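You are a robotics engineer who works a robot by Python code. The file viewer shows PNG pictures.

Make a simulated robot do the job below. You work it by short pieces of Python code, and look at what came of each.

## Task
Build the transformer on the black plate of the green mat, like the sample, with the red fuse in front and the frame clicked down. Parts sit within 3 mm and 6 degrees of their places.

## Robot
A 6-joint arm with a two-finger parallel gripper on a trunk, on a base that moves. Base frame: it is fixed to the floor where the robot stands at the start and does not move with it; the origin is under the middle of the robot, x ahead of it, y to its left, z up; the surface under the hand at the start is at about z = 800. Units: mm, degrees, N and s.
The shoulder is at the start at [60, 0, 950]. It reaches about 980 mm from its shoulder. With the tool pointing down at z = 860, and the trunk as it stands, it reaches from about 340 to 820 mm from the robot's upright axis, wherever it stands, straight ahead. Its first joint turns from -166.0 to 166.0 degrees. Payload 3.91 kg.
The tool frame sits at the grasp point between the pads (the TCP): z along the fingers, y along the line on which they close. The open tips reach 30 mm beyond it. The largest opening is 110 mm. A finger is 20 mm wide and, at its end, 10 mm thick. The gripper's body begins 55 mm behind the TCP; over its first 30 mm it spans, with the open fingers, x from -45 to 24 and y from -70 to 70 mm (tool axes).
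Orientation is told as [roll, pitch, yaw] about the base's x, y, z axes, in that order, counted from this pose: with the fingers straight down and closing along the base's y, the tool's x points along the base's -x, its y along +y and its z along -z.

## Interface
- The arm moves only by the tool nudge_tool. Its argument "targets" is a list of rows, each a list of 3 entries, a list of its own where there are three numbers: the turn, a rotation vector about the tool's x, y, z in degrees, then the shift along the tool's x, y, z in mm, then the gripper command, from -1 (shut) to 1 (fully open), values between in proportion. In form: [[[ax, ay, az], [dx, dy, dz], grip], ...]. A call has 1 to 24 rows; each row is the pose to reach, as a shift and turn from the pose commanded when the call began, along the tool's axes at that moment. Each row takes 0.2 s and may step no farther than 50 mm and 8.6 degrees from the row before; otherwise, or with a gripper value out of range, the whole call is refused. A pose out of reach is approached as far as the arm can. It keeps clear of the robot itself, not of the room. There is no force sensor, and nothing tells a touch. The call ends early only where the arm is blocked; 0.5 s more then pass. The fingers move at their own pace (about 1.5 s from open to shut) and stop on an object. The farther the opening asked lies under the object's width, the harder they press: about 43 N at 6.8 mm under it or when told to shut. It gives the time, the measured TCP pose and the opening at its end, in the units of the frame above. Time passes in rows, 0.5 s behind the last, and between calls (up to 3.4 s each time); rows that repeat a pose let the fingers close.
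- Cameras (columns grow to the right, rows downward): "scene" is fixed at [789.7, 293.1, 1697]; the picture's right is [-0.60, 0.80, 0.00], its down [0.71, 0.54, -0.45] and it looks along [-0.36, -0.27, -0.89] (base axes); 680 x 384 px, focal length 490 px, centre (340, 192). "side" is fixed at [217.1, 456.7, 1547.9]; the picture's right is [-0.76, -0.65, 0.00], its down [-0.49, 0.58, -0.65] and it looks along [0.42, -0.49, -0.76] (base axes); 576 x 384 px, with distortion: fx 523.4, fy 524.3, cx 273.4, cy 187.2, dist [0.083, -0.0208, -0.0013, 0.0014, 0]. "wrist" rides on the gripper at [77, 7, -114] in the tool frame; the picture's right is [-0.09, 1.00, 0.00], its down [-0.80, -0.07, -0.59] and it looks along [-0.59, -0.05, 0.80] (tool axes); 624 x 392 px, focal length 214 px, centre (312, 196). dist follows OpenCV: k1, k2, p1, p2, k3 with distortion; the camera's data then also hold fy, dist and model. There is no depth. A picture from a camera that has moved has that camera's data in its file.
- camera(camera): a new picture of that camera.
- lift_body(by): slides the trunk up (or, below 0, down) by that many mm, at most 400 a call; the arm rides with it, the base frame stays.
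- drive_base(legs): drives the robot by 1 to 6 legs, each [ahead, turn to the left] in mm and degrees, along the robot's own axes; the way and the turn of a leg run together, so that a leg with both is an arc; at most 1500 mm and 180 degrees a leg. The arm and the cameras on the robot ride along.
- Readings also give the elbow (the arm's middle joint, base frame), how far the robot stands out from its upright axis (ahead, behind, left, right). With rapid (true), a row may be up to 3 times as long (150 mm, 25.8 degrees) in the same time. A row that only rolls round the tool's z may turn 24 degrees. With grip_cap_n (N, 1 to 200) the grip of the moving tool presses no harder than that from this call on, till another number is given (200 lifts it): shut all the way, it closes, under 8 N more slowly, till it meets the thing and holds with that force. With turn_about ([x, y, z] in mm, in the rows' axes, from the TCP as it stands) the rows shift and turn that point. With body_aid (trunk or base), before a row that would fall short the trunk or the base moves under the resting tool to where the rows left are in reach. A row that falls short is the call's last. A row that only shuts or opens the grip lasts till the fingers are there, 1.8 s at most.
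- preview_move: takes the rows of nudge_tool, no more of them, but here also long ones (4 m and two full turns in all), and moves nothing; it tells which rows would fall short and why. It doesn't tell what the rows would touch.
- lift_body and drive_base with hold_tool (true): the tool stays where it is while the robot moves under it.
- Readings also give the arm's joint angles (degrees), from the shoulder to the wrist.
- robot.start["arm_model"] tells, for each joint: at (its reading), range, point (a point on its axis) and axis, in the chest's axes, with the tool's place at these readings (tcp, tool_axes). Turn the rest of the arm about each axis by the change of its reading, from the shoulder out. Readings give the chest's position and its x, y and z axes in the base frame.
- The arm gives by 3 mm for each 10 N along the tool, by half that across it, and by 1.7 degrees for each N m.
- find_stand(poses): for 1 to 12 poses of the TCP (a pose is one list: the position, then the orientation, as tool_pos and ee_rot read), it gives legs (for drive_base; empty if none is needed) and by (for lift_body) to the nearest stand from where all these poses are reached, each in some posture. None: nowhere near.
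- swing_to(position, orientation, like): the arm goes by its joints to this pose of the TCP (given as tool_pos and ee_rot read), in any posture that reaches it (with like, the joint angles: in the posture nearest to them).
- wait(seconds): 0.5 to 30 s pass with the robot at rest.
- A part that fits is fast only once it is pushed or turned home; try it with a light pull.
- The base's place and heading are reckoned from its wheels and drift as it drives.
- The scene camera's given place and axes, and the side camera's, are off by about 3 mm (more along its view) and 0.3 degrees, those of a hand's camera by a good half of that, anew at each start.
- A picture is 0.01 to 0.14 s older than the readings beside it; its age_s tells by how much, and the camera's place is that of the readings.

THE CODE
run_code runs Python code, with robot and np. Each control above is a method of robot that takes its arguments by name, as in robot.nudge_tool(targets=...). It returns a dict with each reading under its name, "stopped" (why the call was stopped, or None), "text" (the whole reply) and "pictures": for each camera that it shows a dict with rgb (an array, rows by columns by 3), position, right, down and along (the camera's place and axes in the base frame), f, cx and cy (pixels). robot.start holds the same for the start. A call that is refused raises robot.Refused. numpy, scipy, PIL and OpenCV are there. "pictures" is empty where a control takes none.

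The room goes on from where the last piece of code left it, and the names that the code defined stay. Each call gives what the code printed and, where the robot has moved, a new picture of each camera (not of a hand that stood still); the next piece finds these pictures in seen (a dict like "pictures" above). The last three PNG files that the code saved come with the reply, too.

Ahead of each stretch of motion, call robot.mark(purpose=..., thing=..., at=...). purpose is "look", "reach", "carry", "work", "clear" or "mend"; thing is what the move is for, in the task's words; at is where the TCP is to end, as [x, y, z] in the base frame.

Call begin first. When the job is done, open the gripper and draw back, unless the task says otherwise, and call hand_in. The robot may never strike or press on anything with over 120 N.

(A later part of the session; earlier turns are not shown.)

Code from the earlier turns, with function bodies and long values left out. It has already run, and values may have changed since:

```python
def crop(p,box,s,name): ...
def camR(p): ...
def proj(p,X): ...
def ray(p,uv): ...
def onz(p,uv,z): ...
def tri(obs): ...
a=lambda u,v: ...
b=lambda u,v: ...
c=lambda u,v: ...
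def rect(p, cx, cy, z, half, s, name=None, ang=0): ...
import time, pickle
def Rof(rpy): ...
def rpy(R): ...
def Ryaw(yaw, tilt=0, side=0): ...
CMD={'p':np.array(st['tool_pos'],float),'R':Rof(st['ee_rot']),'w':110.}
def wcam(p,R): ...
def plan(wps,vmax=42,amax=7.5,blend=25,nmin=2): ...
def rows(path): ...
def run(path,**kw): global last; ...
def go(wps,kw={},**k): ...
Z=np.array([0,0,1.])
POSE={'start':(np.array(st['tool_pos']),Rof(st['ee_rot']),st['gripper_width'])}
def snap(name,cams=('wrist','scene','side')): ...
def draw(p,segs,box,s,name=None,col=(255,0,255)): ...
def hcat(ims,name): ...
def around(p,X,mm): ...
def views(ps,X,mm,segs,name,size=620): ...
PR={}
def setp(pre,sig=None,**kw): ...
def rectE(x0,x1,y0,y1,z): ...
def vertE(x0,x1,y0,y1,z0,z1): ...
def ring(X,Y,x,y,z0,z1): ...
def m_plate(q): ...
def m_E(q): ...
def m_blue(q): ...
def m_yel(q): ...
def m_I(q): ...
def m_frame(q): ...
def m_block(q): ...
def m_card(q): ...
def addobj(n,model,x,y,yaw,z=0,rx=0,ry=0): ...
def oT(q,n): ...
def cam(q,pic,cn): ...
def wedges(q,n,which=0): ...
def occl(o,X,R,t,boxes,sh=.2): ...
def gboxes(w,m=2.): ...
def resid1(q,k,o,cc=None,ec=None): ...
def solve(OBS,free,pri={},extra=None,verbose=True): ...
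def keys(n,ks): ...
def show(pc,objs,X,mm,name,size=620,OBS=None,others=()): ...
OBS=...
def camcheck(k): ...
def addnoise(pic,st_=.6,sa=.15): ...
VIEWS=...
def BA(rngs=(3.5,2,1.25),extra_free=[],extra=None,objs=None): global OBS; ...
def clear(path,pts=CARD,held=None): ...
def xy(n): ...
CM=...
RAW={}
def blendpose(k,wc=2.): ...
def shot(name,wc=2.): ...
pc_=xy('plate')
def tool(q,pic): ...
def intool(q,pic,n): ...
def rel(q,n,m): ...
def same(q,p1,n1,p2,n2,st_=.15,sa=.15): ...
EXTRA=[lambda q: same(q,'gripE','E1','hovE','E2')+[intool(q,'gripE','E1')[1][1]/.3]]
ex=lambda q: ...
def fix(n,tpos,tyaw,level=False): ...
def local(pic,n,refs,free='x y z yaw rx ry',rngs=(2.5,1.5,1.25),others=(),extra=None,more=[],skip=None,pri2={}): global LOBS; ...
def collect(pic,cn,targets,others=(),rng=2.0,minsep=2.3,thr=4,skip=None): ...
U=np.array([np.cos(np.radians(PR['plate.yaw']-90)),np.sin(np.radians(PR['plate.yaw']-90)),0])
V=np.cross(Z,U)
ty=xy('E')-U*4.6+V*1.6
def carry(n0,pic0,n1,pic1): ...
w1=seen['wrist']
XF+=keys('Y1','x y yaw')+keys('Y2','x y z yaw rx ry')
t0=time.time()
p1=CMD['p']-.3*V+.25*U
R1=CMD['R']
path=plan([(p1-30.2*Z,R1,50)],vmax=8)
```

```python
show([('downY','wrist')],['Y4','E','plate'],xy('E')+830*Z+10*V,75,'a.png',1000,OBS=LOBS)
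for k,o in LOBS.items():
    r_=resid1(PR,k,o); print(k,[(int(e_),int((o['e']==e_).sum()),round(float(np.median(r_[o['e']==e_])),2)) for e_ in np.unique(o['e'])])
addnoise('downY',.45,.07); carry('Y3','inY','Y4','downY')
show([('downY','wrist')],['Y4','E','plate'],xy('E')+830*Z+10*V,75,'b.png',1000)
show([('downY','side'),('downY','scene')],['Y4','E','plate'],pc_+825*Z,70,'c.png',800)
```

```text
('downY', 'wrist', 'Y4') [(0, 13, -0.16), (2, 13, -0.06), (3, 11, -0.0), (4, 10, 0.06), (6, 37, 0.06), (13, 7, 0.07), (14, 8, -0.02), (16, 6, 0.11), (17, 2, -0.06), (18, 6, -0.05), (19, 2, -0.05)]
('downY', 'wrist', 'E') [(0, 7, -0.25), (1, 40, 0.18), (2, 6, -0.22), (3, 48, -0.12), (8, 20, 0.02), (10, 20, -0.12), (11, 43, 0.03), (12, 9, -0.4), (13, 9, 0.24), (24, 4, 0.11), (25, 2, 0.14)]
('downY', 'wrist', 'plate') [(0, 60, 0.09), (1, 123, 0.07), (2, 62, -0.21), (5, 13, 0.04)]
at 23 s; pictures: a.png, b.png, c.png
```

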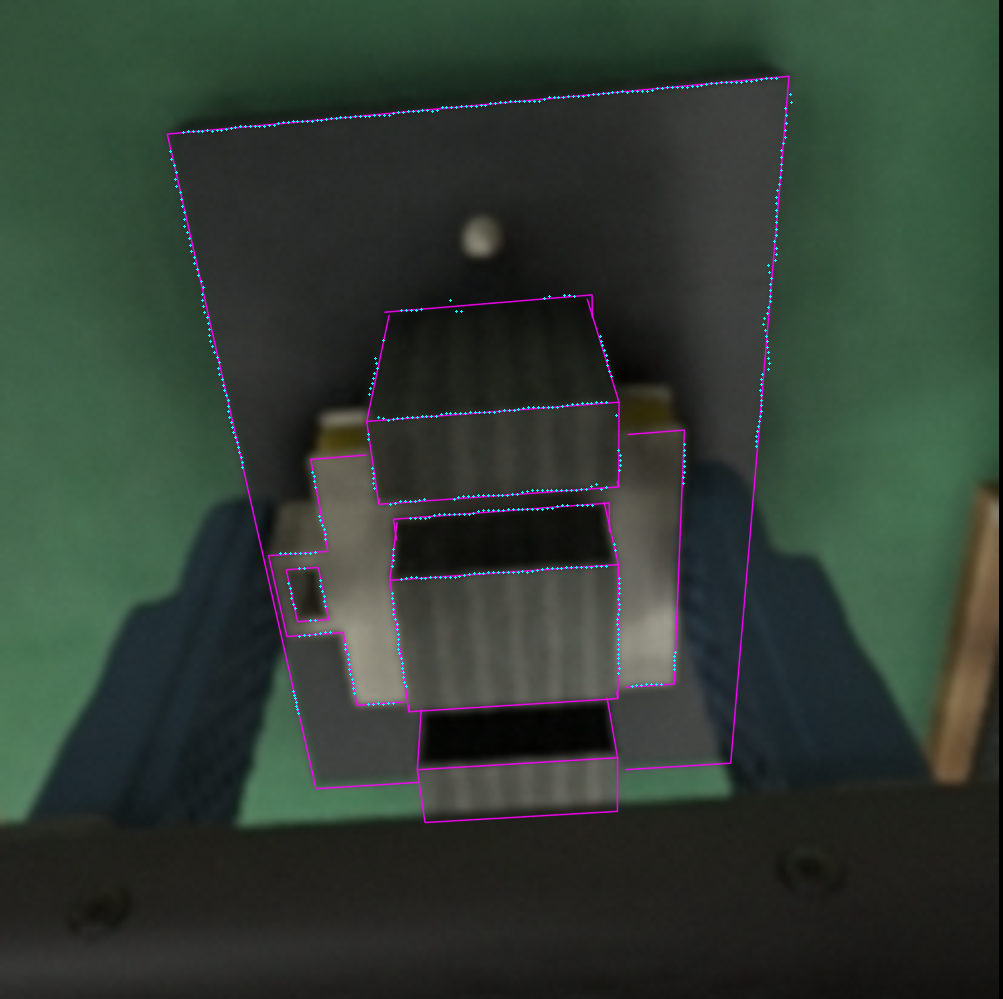

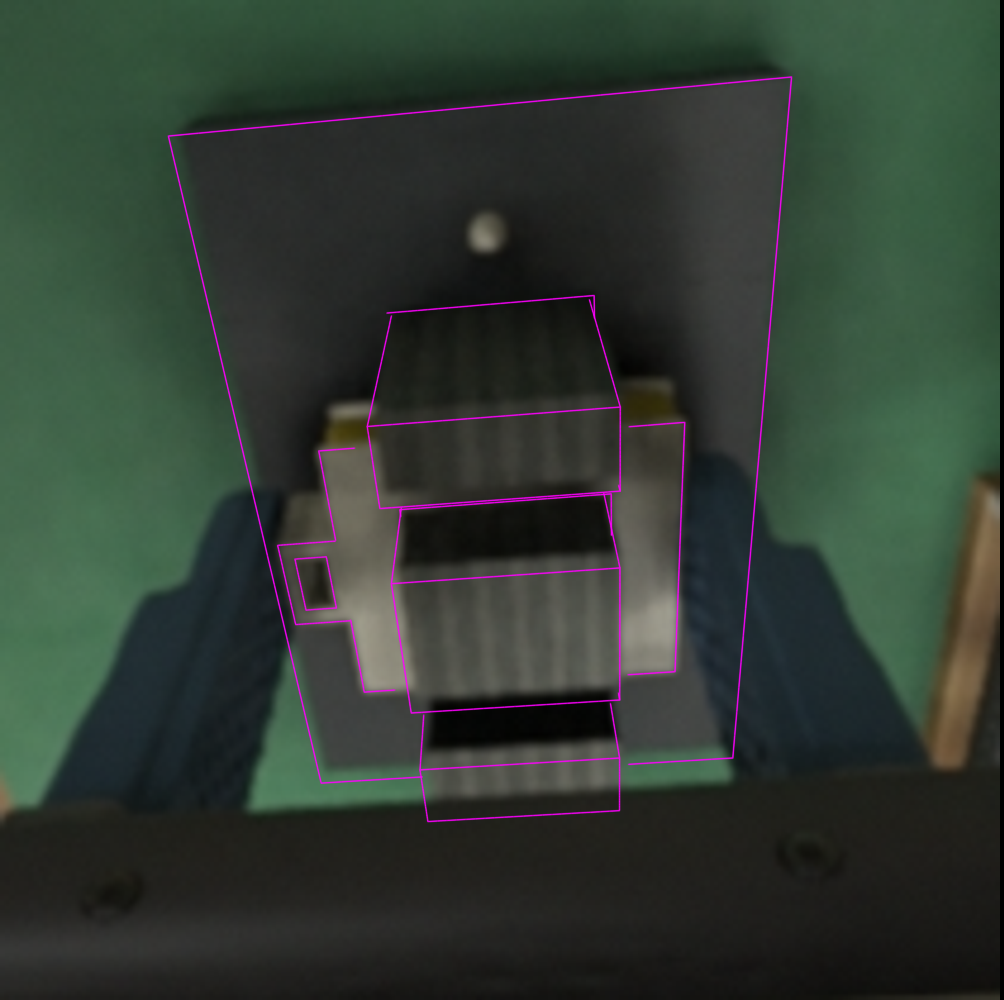

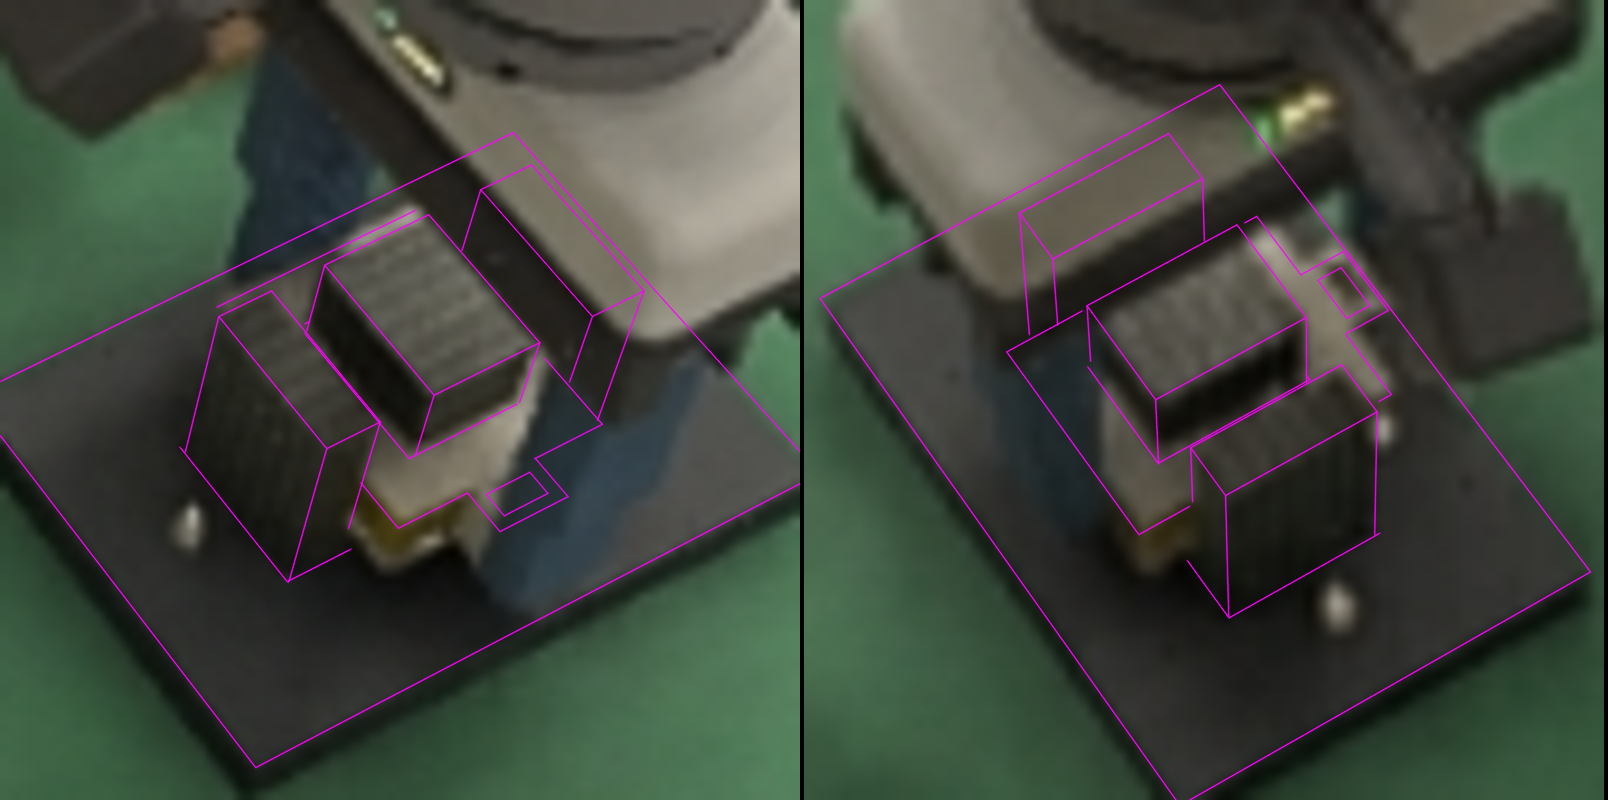

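```python
print(RAW['downY'][0]['age_s'], seen['wrist']['age_s'], seen['wrist']['position'],RAW['downY'][0]['position'])
d=np.abs(seen['wrist']['rgb'].astype(float)-RAW['downY'][0]['rgb']); print(d.mean(),d.max())
s=shot('downY2',.6)
carry('Y3','inY','Y4','downY2')
local('downY2','Y4',['E','plate'],rngs=(3,2,1.25),extra=lambda q:same(q,'hovY','Y2','downY2','Y4',.5,.5))
print(rel(PR,'Y4','E'),intool(PR,'downY2','Y4')[1],tool(PR,'downY2')[1]-CMD['p'])
show([('downY2','wrist')],['Y4','E','plate'],xy('E')+830*Z+10*V,75,'a.png',1000,OBS=LOBS)
```

```text
0.118 0.118 [414.4  37.7 966.2] [414.4  37.7 966.2]
6.3471118415314844 20.0
downY2 read-cmd [0.  1.  1.8] cam-cmd [-0.5 -0.3  1.2] [-0.09, 0.03, 0.02] [-0.04, 0.18, -0.03]

n_downY2: tx=-0.76(0.30) ax=0.37(0.11) ty=3.05(0.24) ay=0.13(0.11) tz=-2.55(0.23) az=-0.02(0.07) 
Y4: x=384.64(0.15) y=-34.54(0.20) z=21.21(0.36) yaw=69.63(0.23) rx=0.02(0.39) ry=-0.53(0.37) 
(array([-1.1,  0.1, 13.1]), array([   0. ,   -0.5, -179.8])) [-1.1  4.6 32.8] [-0.7  0.3  4.3]
at 23 s; pictures: a.png
```

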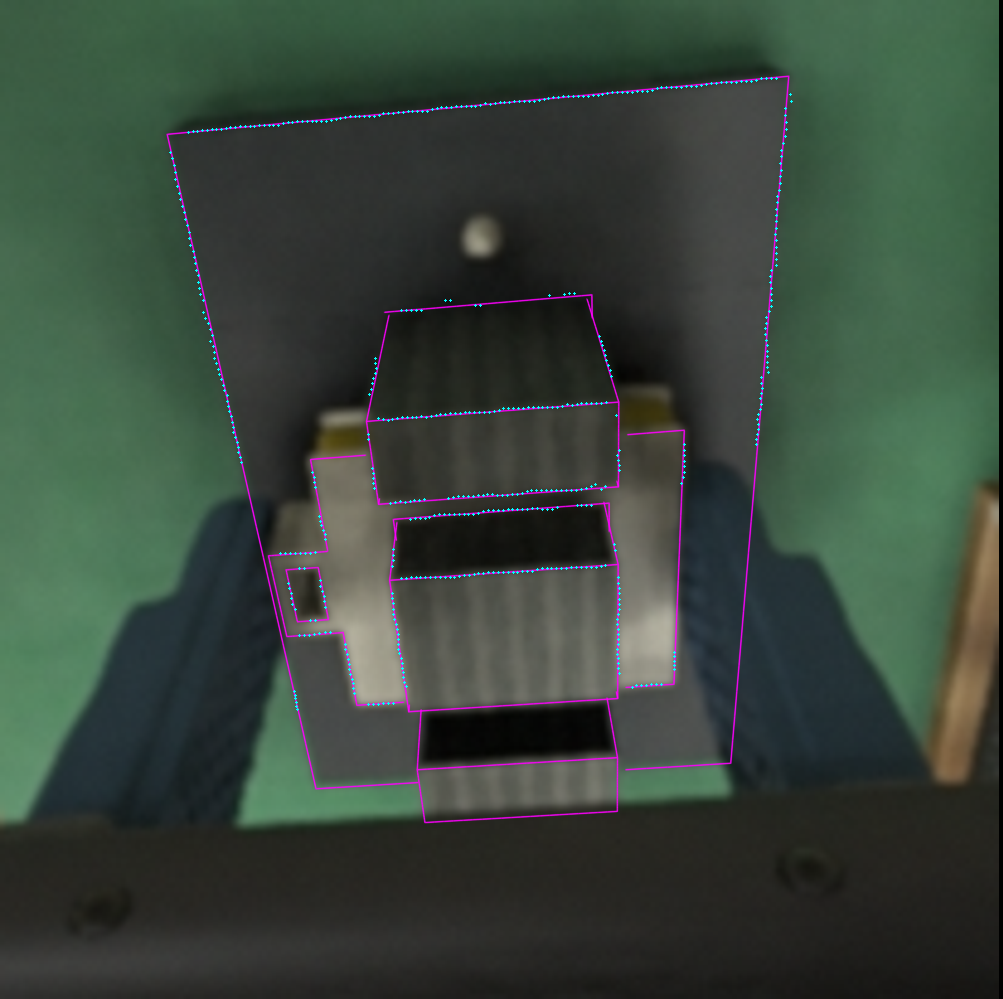

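```python
print(last['text'])
def m_fuse(q):
    X,Y,H=q['u.w']/2,q['u.t']/2,q['u.H']
    return rectE(-X,X,-Y,Y,H)+vertE(-X,X,-Y,Y,0,H)+rectE(-X,X,-Y,Y,0),[((s_*2,0,H),(s_*2,0,H+4)) for s_ in (-1,1)],[(-X,X,-Y,Y,0,H)]
setp('u',w=8,t=4,H=22)
addobj('F0',m_fuse,*xy('block')[:2],PR['block.yaw'],z=4)
for k in ('preE','gripE','hovE','inE'): pass
show([('preE','wrist'),('gripE','wrist'),('hovE','wrist'),('inE','wrist')],['F0','block'],xy('block')+820*Z,20,'a.png',480)
views([cam(PR,k,'wrist') for k in ('preE','gripE','hovE','inE')],xy('block')+820*Z,20,[],'b.png',480)
addobj('Ys',m_yel,502.5,-143.5,-19.3+180,z=25)
addobj('Bs',m_blue,502.5,-143.5,-19.3+180,z=41)
show([('look','wrist'),('start','wrist')],['Ys','Bs'],[500,-155,840],45,'c.png',800)
```

```text
clock: 22.6
tool_pos: [381.3, -31.4, 852.6]
ee_rot: [0.0, -0.1, -110.2]
gripper_width: 59.1
joint angles: [5.6, 6.7, 0.0, 139.1, -0.2, 34.3, 104.7]
elbow: [143.9, -8.1, 1343.9]
joints allow a turn about the tool's z of: [60.0, -270.0]
trunk travel left (down, up): [-375.0, 235.0]
robot x, y, heading: [-1.8, -1.4, -0.1]
stands out: [442.0, 260.0, 263.0, 263.0]
chest position: [0.5, -0.1, 949.8]
chest axes: [[1.0, 0.0, 0.0], [0.0, 1.0, -0.0001], [0.0, 0.0001, 1.0]]
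at 23 s; pictures: a.png, b.png, c.png
```

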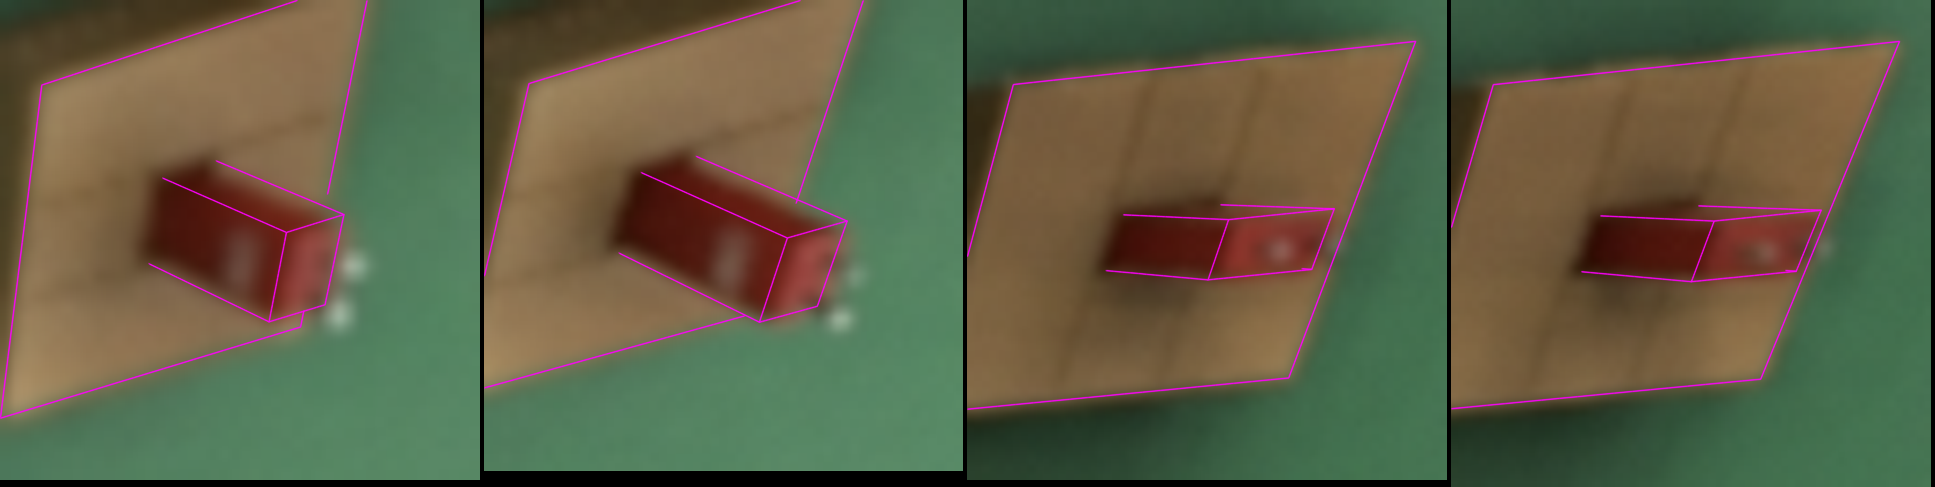

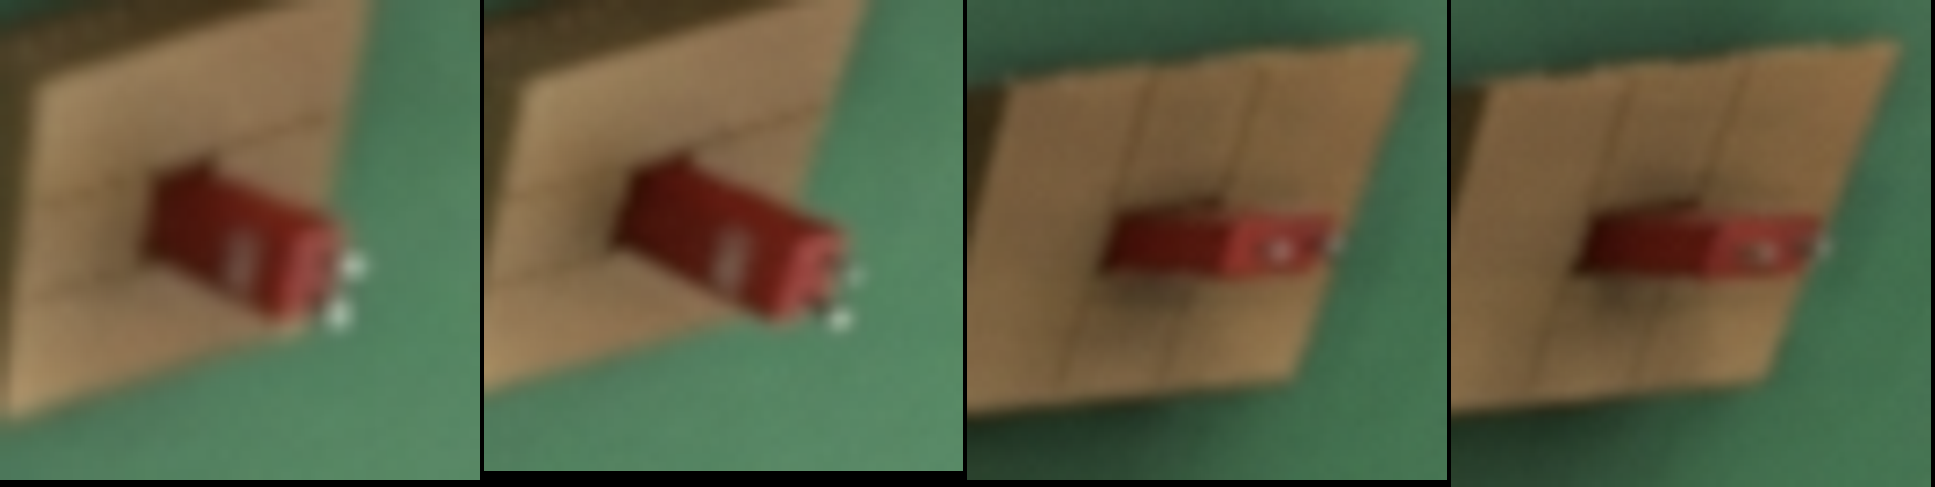

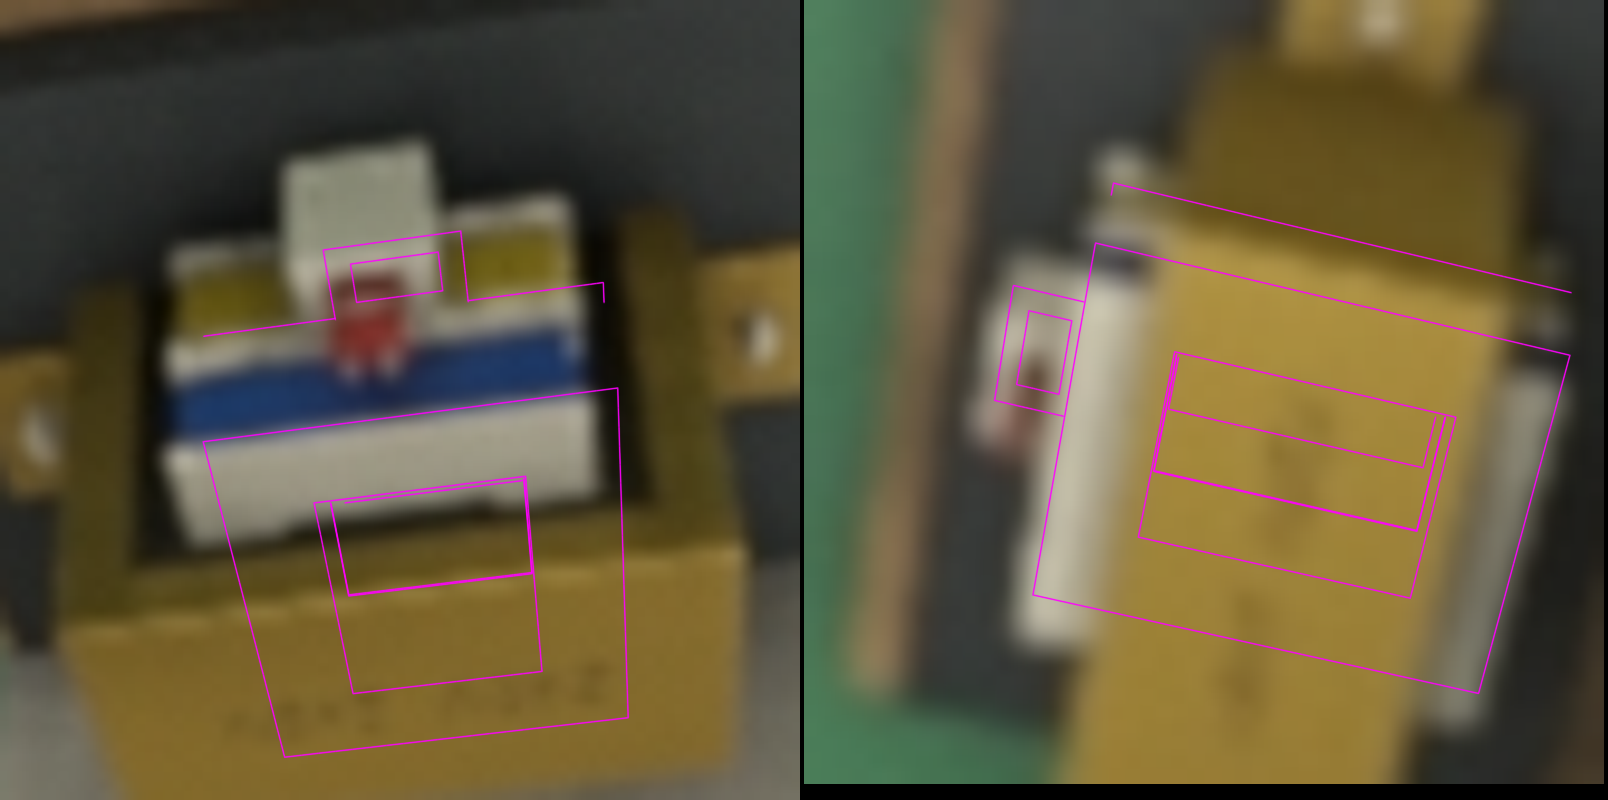

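```python
addobj('Ps',m_plate,505.5,-144.5,160.7,z=6); addobj('Fs',m_frame,505.5,-144.5,160.7,z=18)
def sync():
    for n,dz in (('Fs',12),('Ys',19),('Bs',35)):
        for k in ('x','y','yaw'): PR[n+'.'+k]=PR['Ps.'+k]
        PR[n+'.z']=PR['Ps.z']+dz
PR['Ps.yaw']=160.3; sync()
exs=lambda q:[(q[n+'.'+k]-q['Ps.'+k])/.05 for n in ('Fs',) for k in ('x','y','yaw')]+[(q['Fs.z']-q['Ps.z']-12)/.1]
for rg in (3,2,1.25):
    O={}
    for pc in [('look','wrist'),('start','wrist'),('start','side')]: O.update(collect(*pc,['Ps','Fs'],['card','Ys','Bs'],rng=rg,skip=lambda n,e:n=='Ps' and e>3))
    solve(O,keys('Ps','x y z yaw')+keys('Fs','x y z yaw'),extra=exs,verbose=rg<2); sync()
R,t=oT(PR,'Ys'); f=t+R@[0,29.7,0]
addobj('Fus',m_fuse,f[0],f[1],PR['Ps.yaw'],z=PR['Ys.z']+4)
show([('look','wrist')],['Ys','Bs','Fs','Ps','Fus'],[500,-160,845],40,'c.png',1200)
for rg in (1.5,1.25):
    O={}
    for k in ('preE','gripE','hovE','inE'): O.update(collect(k,'wrist',['F0'],['block'],rng=rg,minsep=2))
    solve(O,keys('F0','x y z yaw rx ry')+keys('u','w t'),pri={'F0.rx':(0,3),'F0.ry':(0,3),'F0.yaw':(69.6,3)})
print(rel(PR,'F0','block'))
show([('preE','wrist'),('gripE','wrist'),('hovE','wrist'),('inE','wrist')],['F0','block'],xy('block')+820*Z,20,'a.png',480,OBS=O)
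```

```text
Ps: x=505.15(0.06) y=-145.08(0.07) z=7.88(0.10) yaw=160.96(0.08) 
Fs: x=505.18(0.06) y=-145.09(0.07) z=20.02(0.09) yaw=160.96(0.09) 

F0: x=367.44(0.25) y=99.90(0.38) z=4.90(0.21) yaw=68.74(1.97) rx=-0.12(0.87) ry=-2.64(1.07) 
u: w=7.02(0.24) t=4.36(0.20) 

F0: x=367.36(0.21) y=99.83(0.32) z=4.02(0.32) yaw=68.97(2.10) rx=-0.46(0.80) ry=-1.54(1.03) 
u: w=6.57(0.23) t=4.78(0.18) 
(array([0.8, 0. , 4. ]), array([-0.5, -1.5, -0.6]))
at 23 s; pictures: c.png, a.png
```

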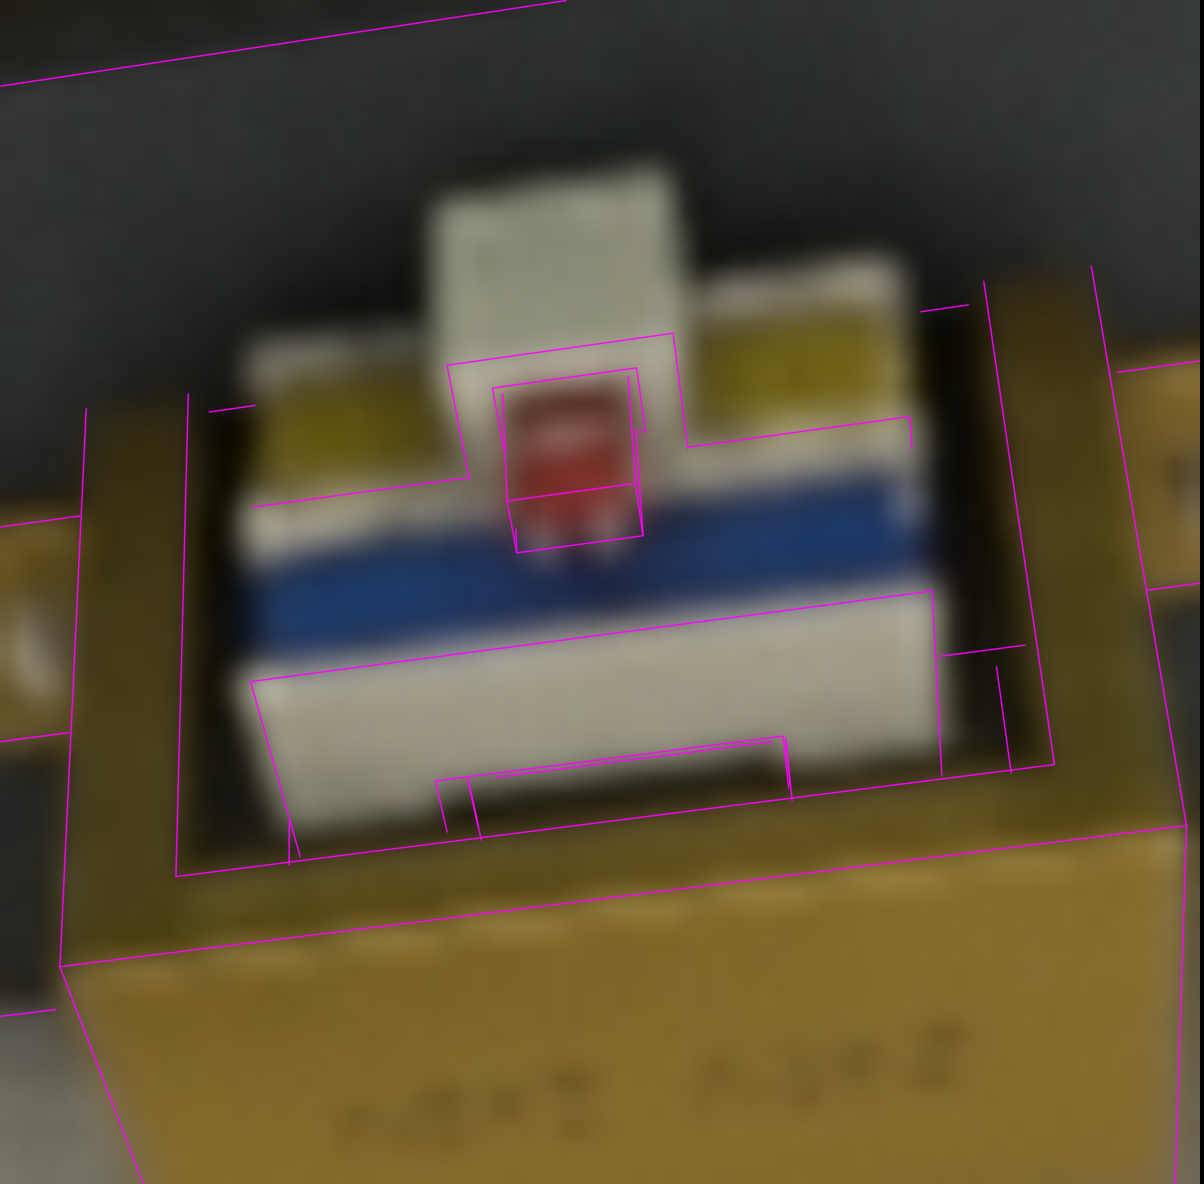

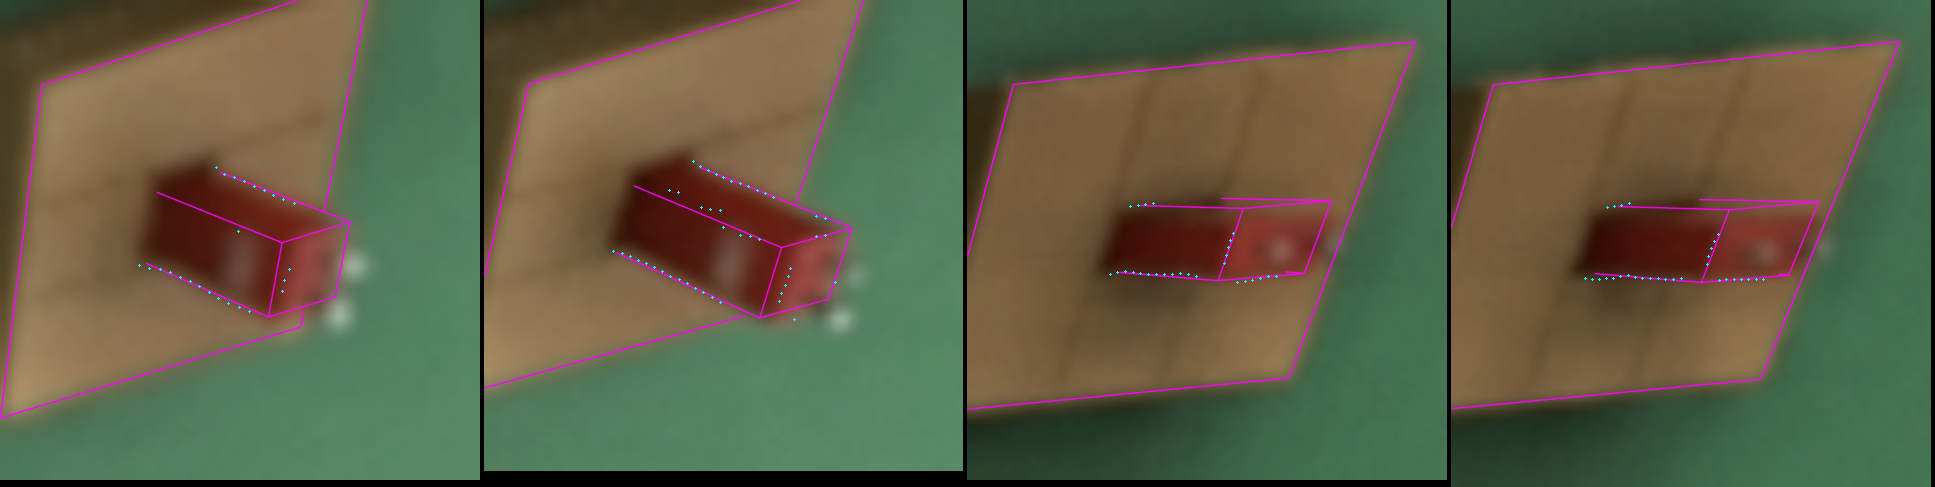

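```python
setp('u',w=8,t=4,H=22); addobj('F0',m_fuse,*xy('block')[:2],PR['block.yaw'],z=4)
p0=CMD['p'].copy(); Rc=CMD['R'].copy()
robot.mark(purpose='clear',thing='yellow coil',at=p0.tolist())
r=run([(p0,Rc,70)])
fz=xy('block'); Rf=Ryaw(PR['block.yaw']-90)
path=plan([(p0+[0,0,52],Rc,70),(fz+[0,-15,900],Ryaw(-35),30),(fz+868*Z,Rf,24)],blend=16,amax=8)
for (p,R,w_),c_ in zip(path,clear(path)): print(p,rpy(R),round(w_),c_)
robot.mark(purpose='reach',thing='red fuse',at=(fz+850*Z).tolist())
r=run(path)
s=shot('preF',.6)
local('preF',None,['block'],others=['F0'])
print(tool(PR,'preF')[1]-CMD['p'])
show([('preF','wrist')],['F0','block'],xy('block')+820*Z,30,'a.png',900)
addobj('Y',m_yel,*xy('E')[:2],PR['plate.yaw'],z=19)
show([('preF','side'),('preF','scene'),('preF','wrist')],['Y','E','plate'],pc_+825*Z,60,'c.png',640)
```

```text
cmd [381.3 -32.4 850.8] [   0.     0.  -110.2] | is [381.6, -32.0, 850.6] [-0.1, -0.1, -110.2] w 70.1 t 23.4
[381.3 -32.4 869.6] [   0.     0.  -110.2] 70 18.0
[380.7 -27.4 899.5] [   0.    0. -107.] 68 35.0
[379.2 -15.2 902.4] [  0.    0.  -99.2] 64 37.0
[377.7  -3.  902.1] [  0.    0.  -91.3] 60 41.0
[376.2   9.2 901.8] [  0.    0.  -83.4] 56 55.0
[374.8  21.3 901.5] [  0.    0.  -75.5] 52 73.0
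[373.3  33.5 901.2] [  0.    0.  -67.6] 47 91.0
[371.8  45.7 900.9] [  0.    0.  -59.8] 43 106.0
[370.3  57.9 900.6] [  0.    0.  -51.9] 39 117.0
[368.8  70.1 900.3] [  0.   0. -44.] 35 123.0
[367.6  81.5 896.7] [  0.    0.  -36.1] 31 123.0
[367.1  91.  885.2] [  0.    0.  -28.3] 27 114.0
[367.1  96.4 873.7] [  0.   0. -23.] 25 108.0
[367.1  99.1 868. ] [  0.    0.  -20.4] 24 105.0
cmd [367.1  99.1 868. ] [  0.    0.  -20.4] | is [368.4, 99.1, 866.9] [-0.2, 0.0, -20.5] w 24.3 t 26.6
preF read-cmd [ 1.3  0.  -1.1] cam-cmd [-0.3 -2.   0.4] [-0.19, 0.07, -0.11] [-0.46, 0.15, -0.07]

n_preF: tx=0.31(0.56) ax=-0.00(0.16) ty=0.03(0.57) ay=0.04(0.17) tz=-0.77(0.70) az=-0.01(0.19) 
[ 0.2 -0.2  0.2]
at 27 s; pictures: scene, wrist, side, a.png, c.png
```

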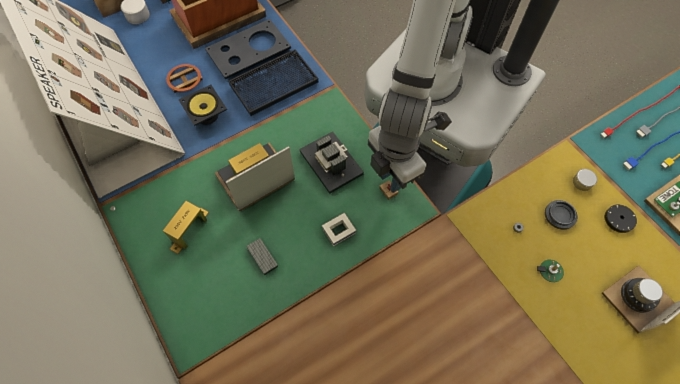

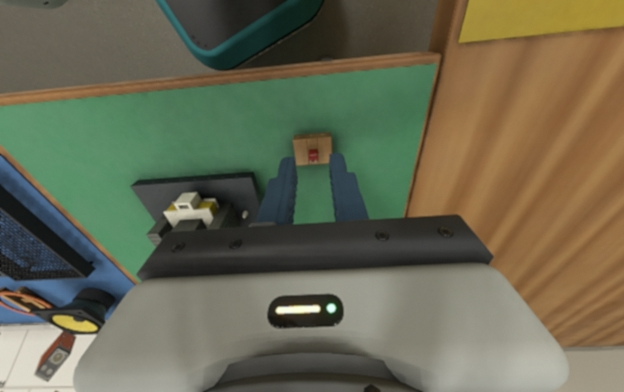

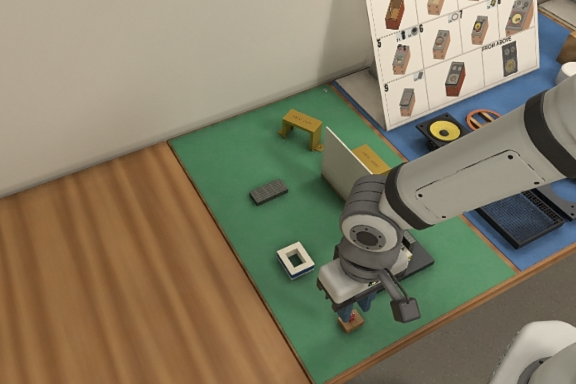

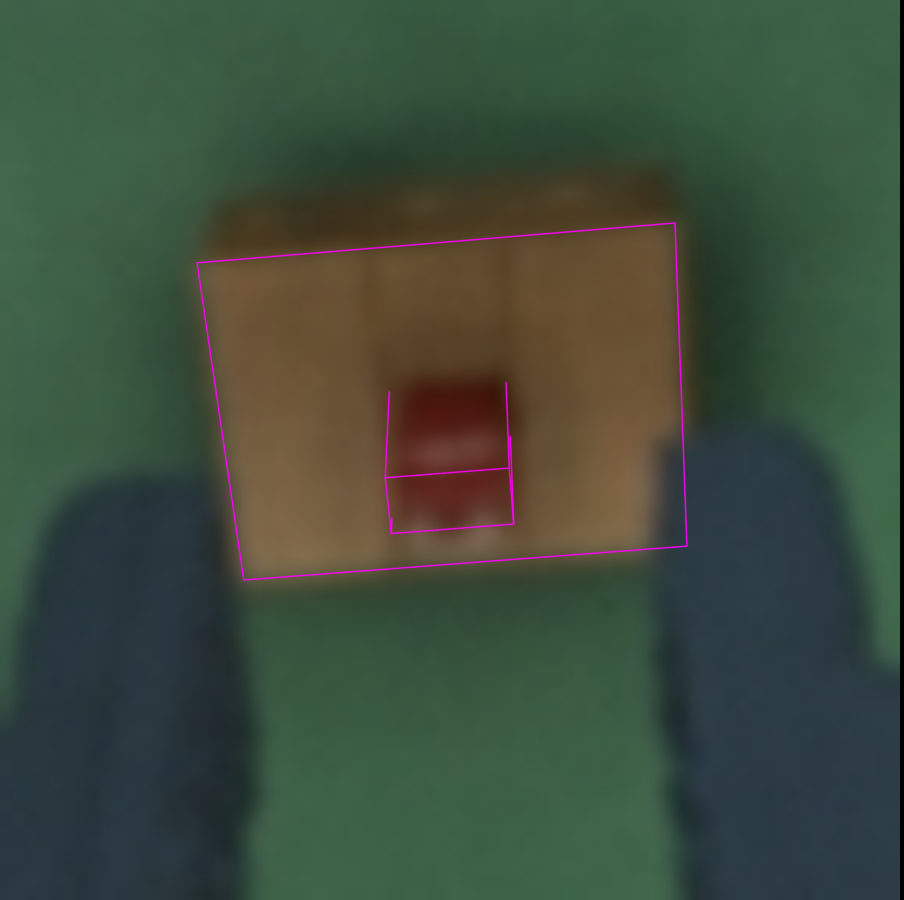

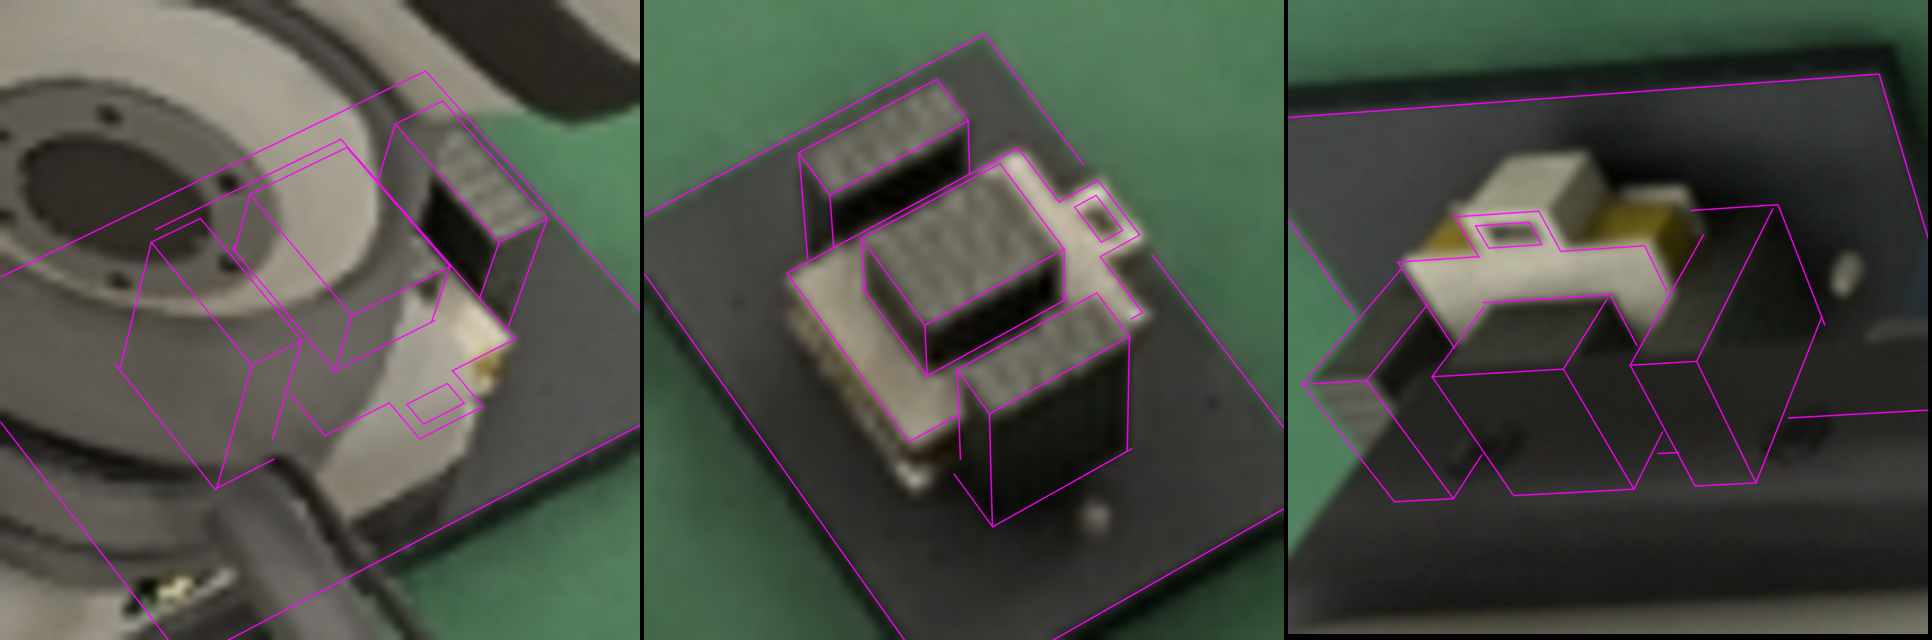

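```python
def fingersegs(pic):
    R,t=tool(PR,pic); h=POSE[pic][2]/2; sg=[]
    for s_ in (-1,1):
        for A,B in rectE(-10,10,s_*h,s_*(h+10),30)+vertE(-10,10,s_*h,s_*(h+10),8,30): sg.append((t+R@np.array(A),t+R@np.array(B)))
    return sg
ims=[]
for k,bx in (('start',(205,140,255,200)),('start',(375,135,425,195)),('preY',(225,140,275,200)),('preY',(352,135,402,195))):
    ims.append(draw(cam(PR,k,'wrist'),fingersegs(k),bx,9.5))
hcat(ims,'a.png')
ims=[]
for k,cn in (('start','side'),('start','scene'),('look','side'),('preY','side')):
    p=cam(PR,k,cn); R,t=tool(PR,k); bx=around(p,t+R@[0,POSE[k][2]/2*(1 if k!='look' else -1),20],30); ims.append(draw(p,fingersegs(k),bx,470/(bx[2]-bx[0])))
hcat(ims,'b.png')
local('preF',None,['block','plate','E','Y'],others=['F0'])
print(tool(PR,'preF')[1]-CMD['p'],intool(PR,'preF','block')[1])
```

```text
n_preF: tx=0.33(0.44) ax=-0.02(0.16) ty=0.14(0.54) ay=0.04(0.12) tz=-1.44(0.44) az=-0.09(0.05) 
[-0.1 -0.1  0.8] [-0.   0.5 67.7]
at 27 s; pictures: a.png, b.png
```

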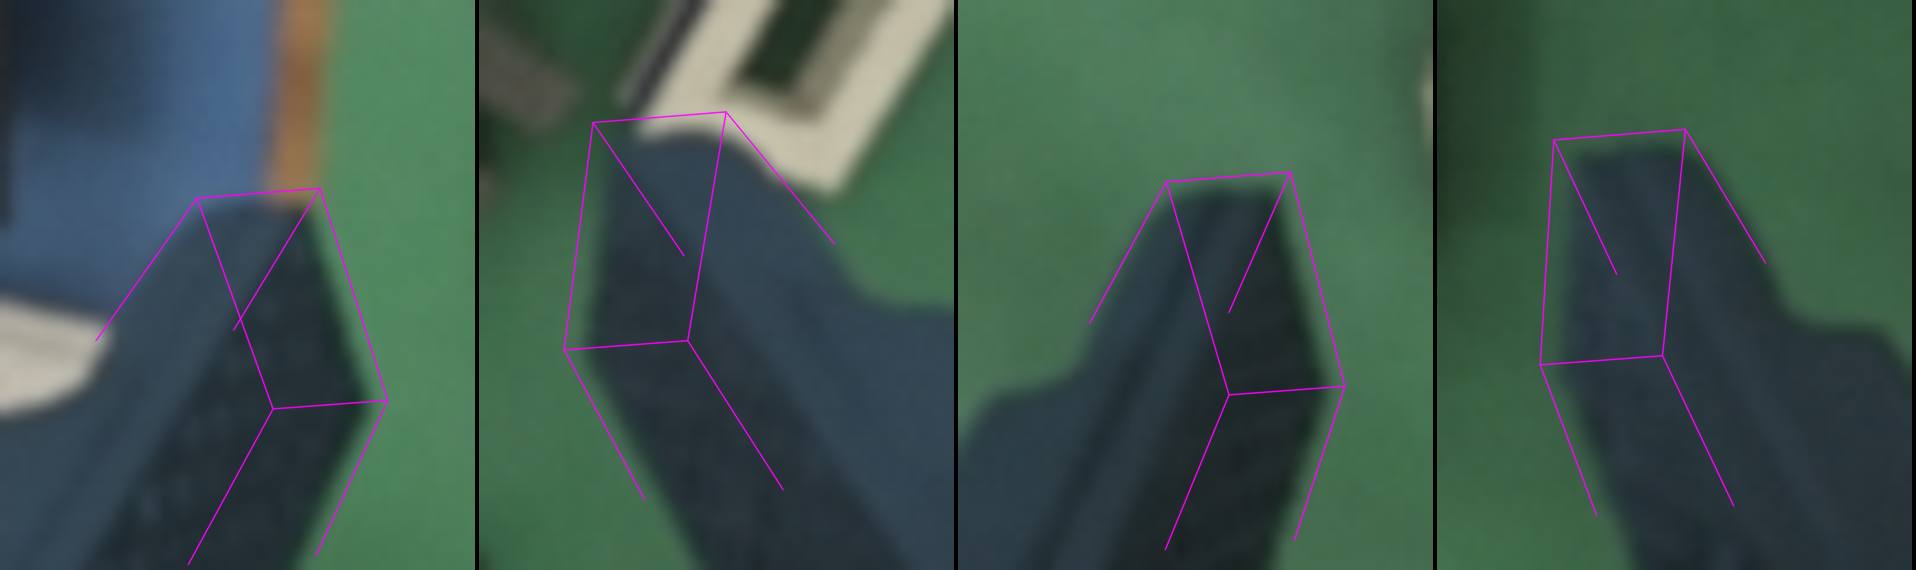

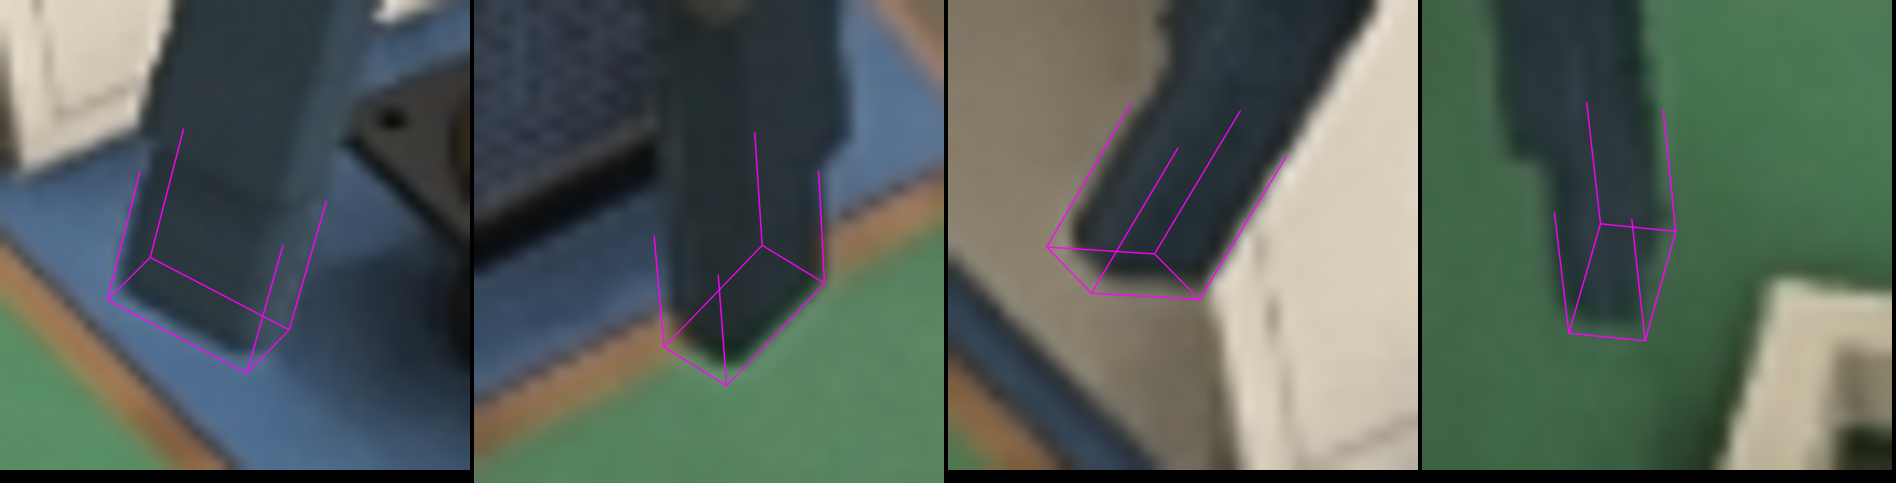

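```python
gf=xy('block')+.3*V+848.6*Z
robot.mark(purpose='reach',thing='red fuse',at=gf.tolist())
r=run(plan([(gf,Rf,17)],vmax=10)+[(gf,Rf,0)])
s=shot('gripF',.6)
local('gripF',None,['block','plate','E','Y'],others=['F0'])
print(tool(PR,'gripF')[1]-CMD['p'],intool(PR,'gripF','block')[1])
show([('gripF','wrist')],['F0','block'],xy('block')+820*Z,22,'a.png',900)
views([cam(PR,'gripF',c_) for c_ in ('wrist','side','scene')],xy('block')+820*Z,22,[],'b.png',620)
```

```text
cmd [367.2  99.4 848.6] [  0.    0.  -20.4] | is [367.2, 99.6, 849.5] [0.0, -0.2, -20.5] w 6.6 t 28.4
gripF read-cmd [-0.   0.2  0.9] cam-cmd [ 0.5 -1.1  0.9] [-0.07, -0.19, -0.11] [-0.06, -0.22, -0.16]

n_gripF: tx=0.07(0.41) ax=0.01(0.17) ty=-0.28(0.54) ay=-0.04(0.13) tz=-0.66(0.63) az=-0.06(0.07) 
[-0.4 -0.1  0.9] [-0.2 -0.  48.4]
at 28 s; pictures: scene, wrist, side, a.png, b.png
```

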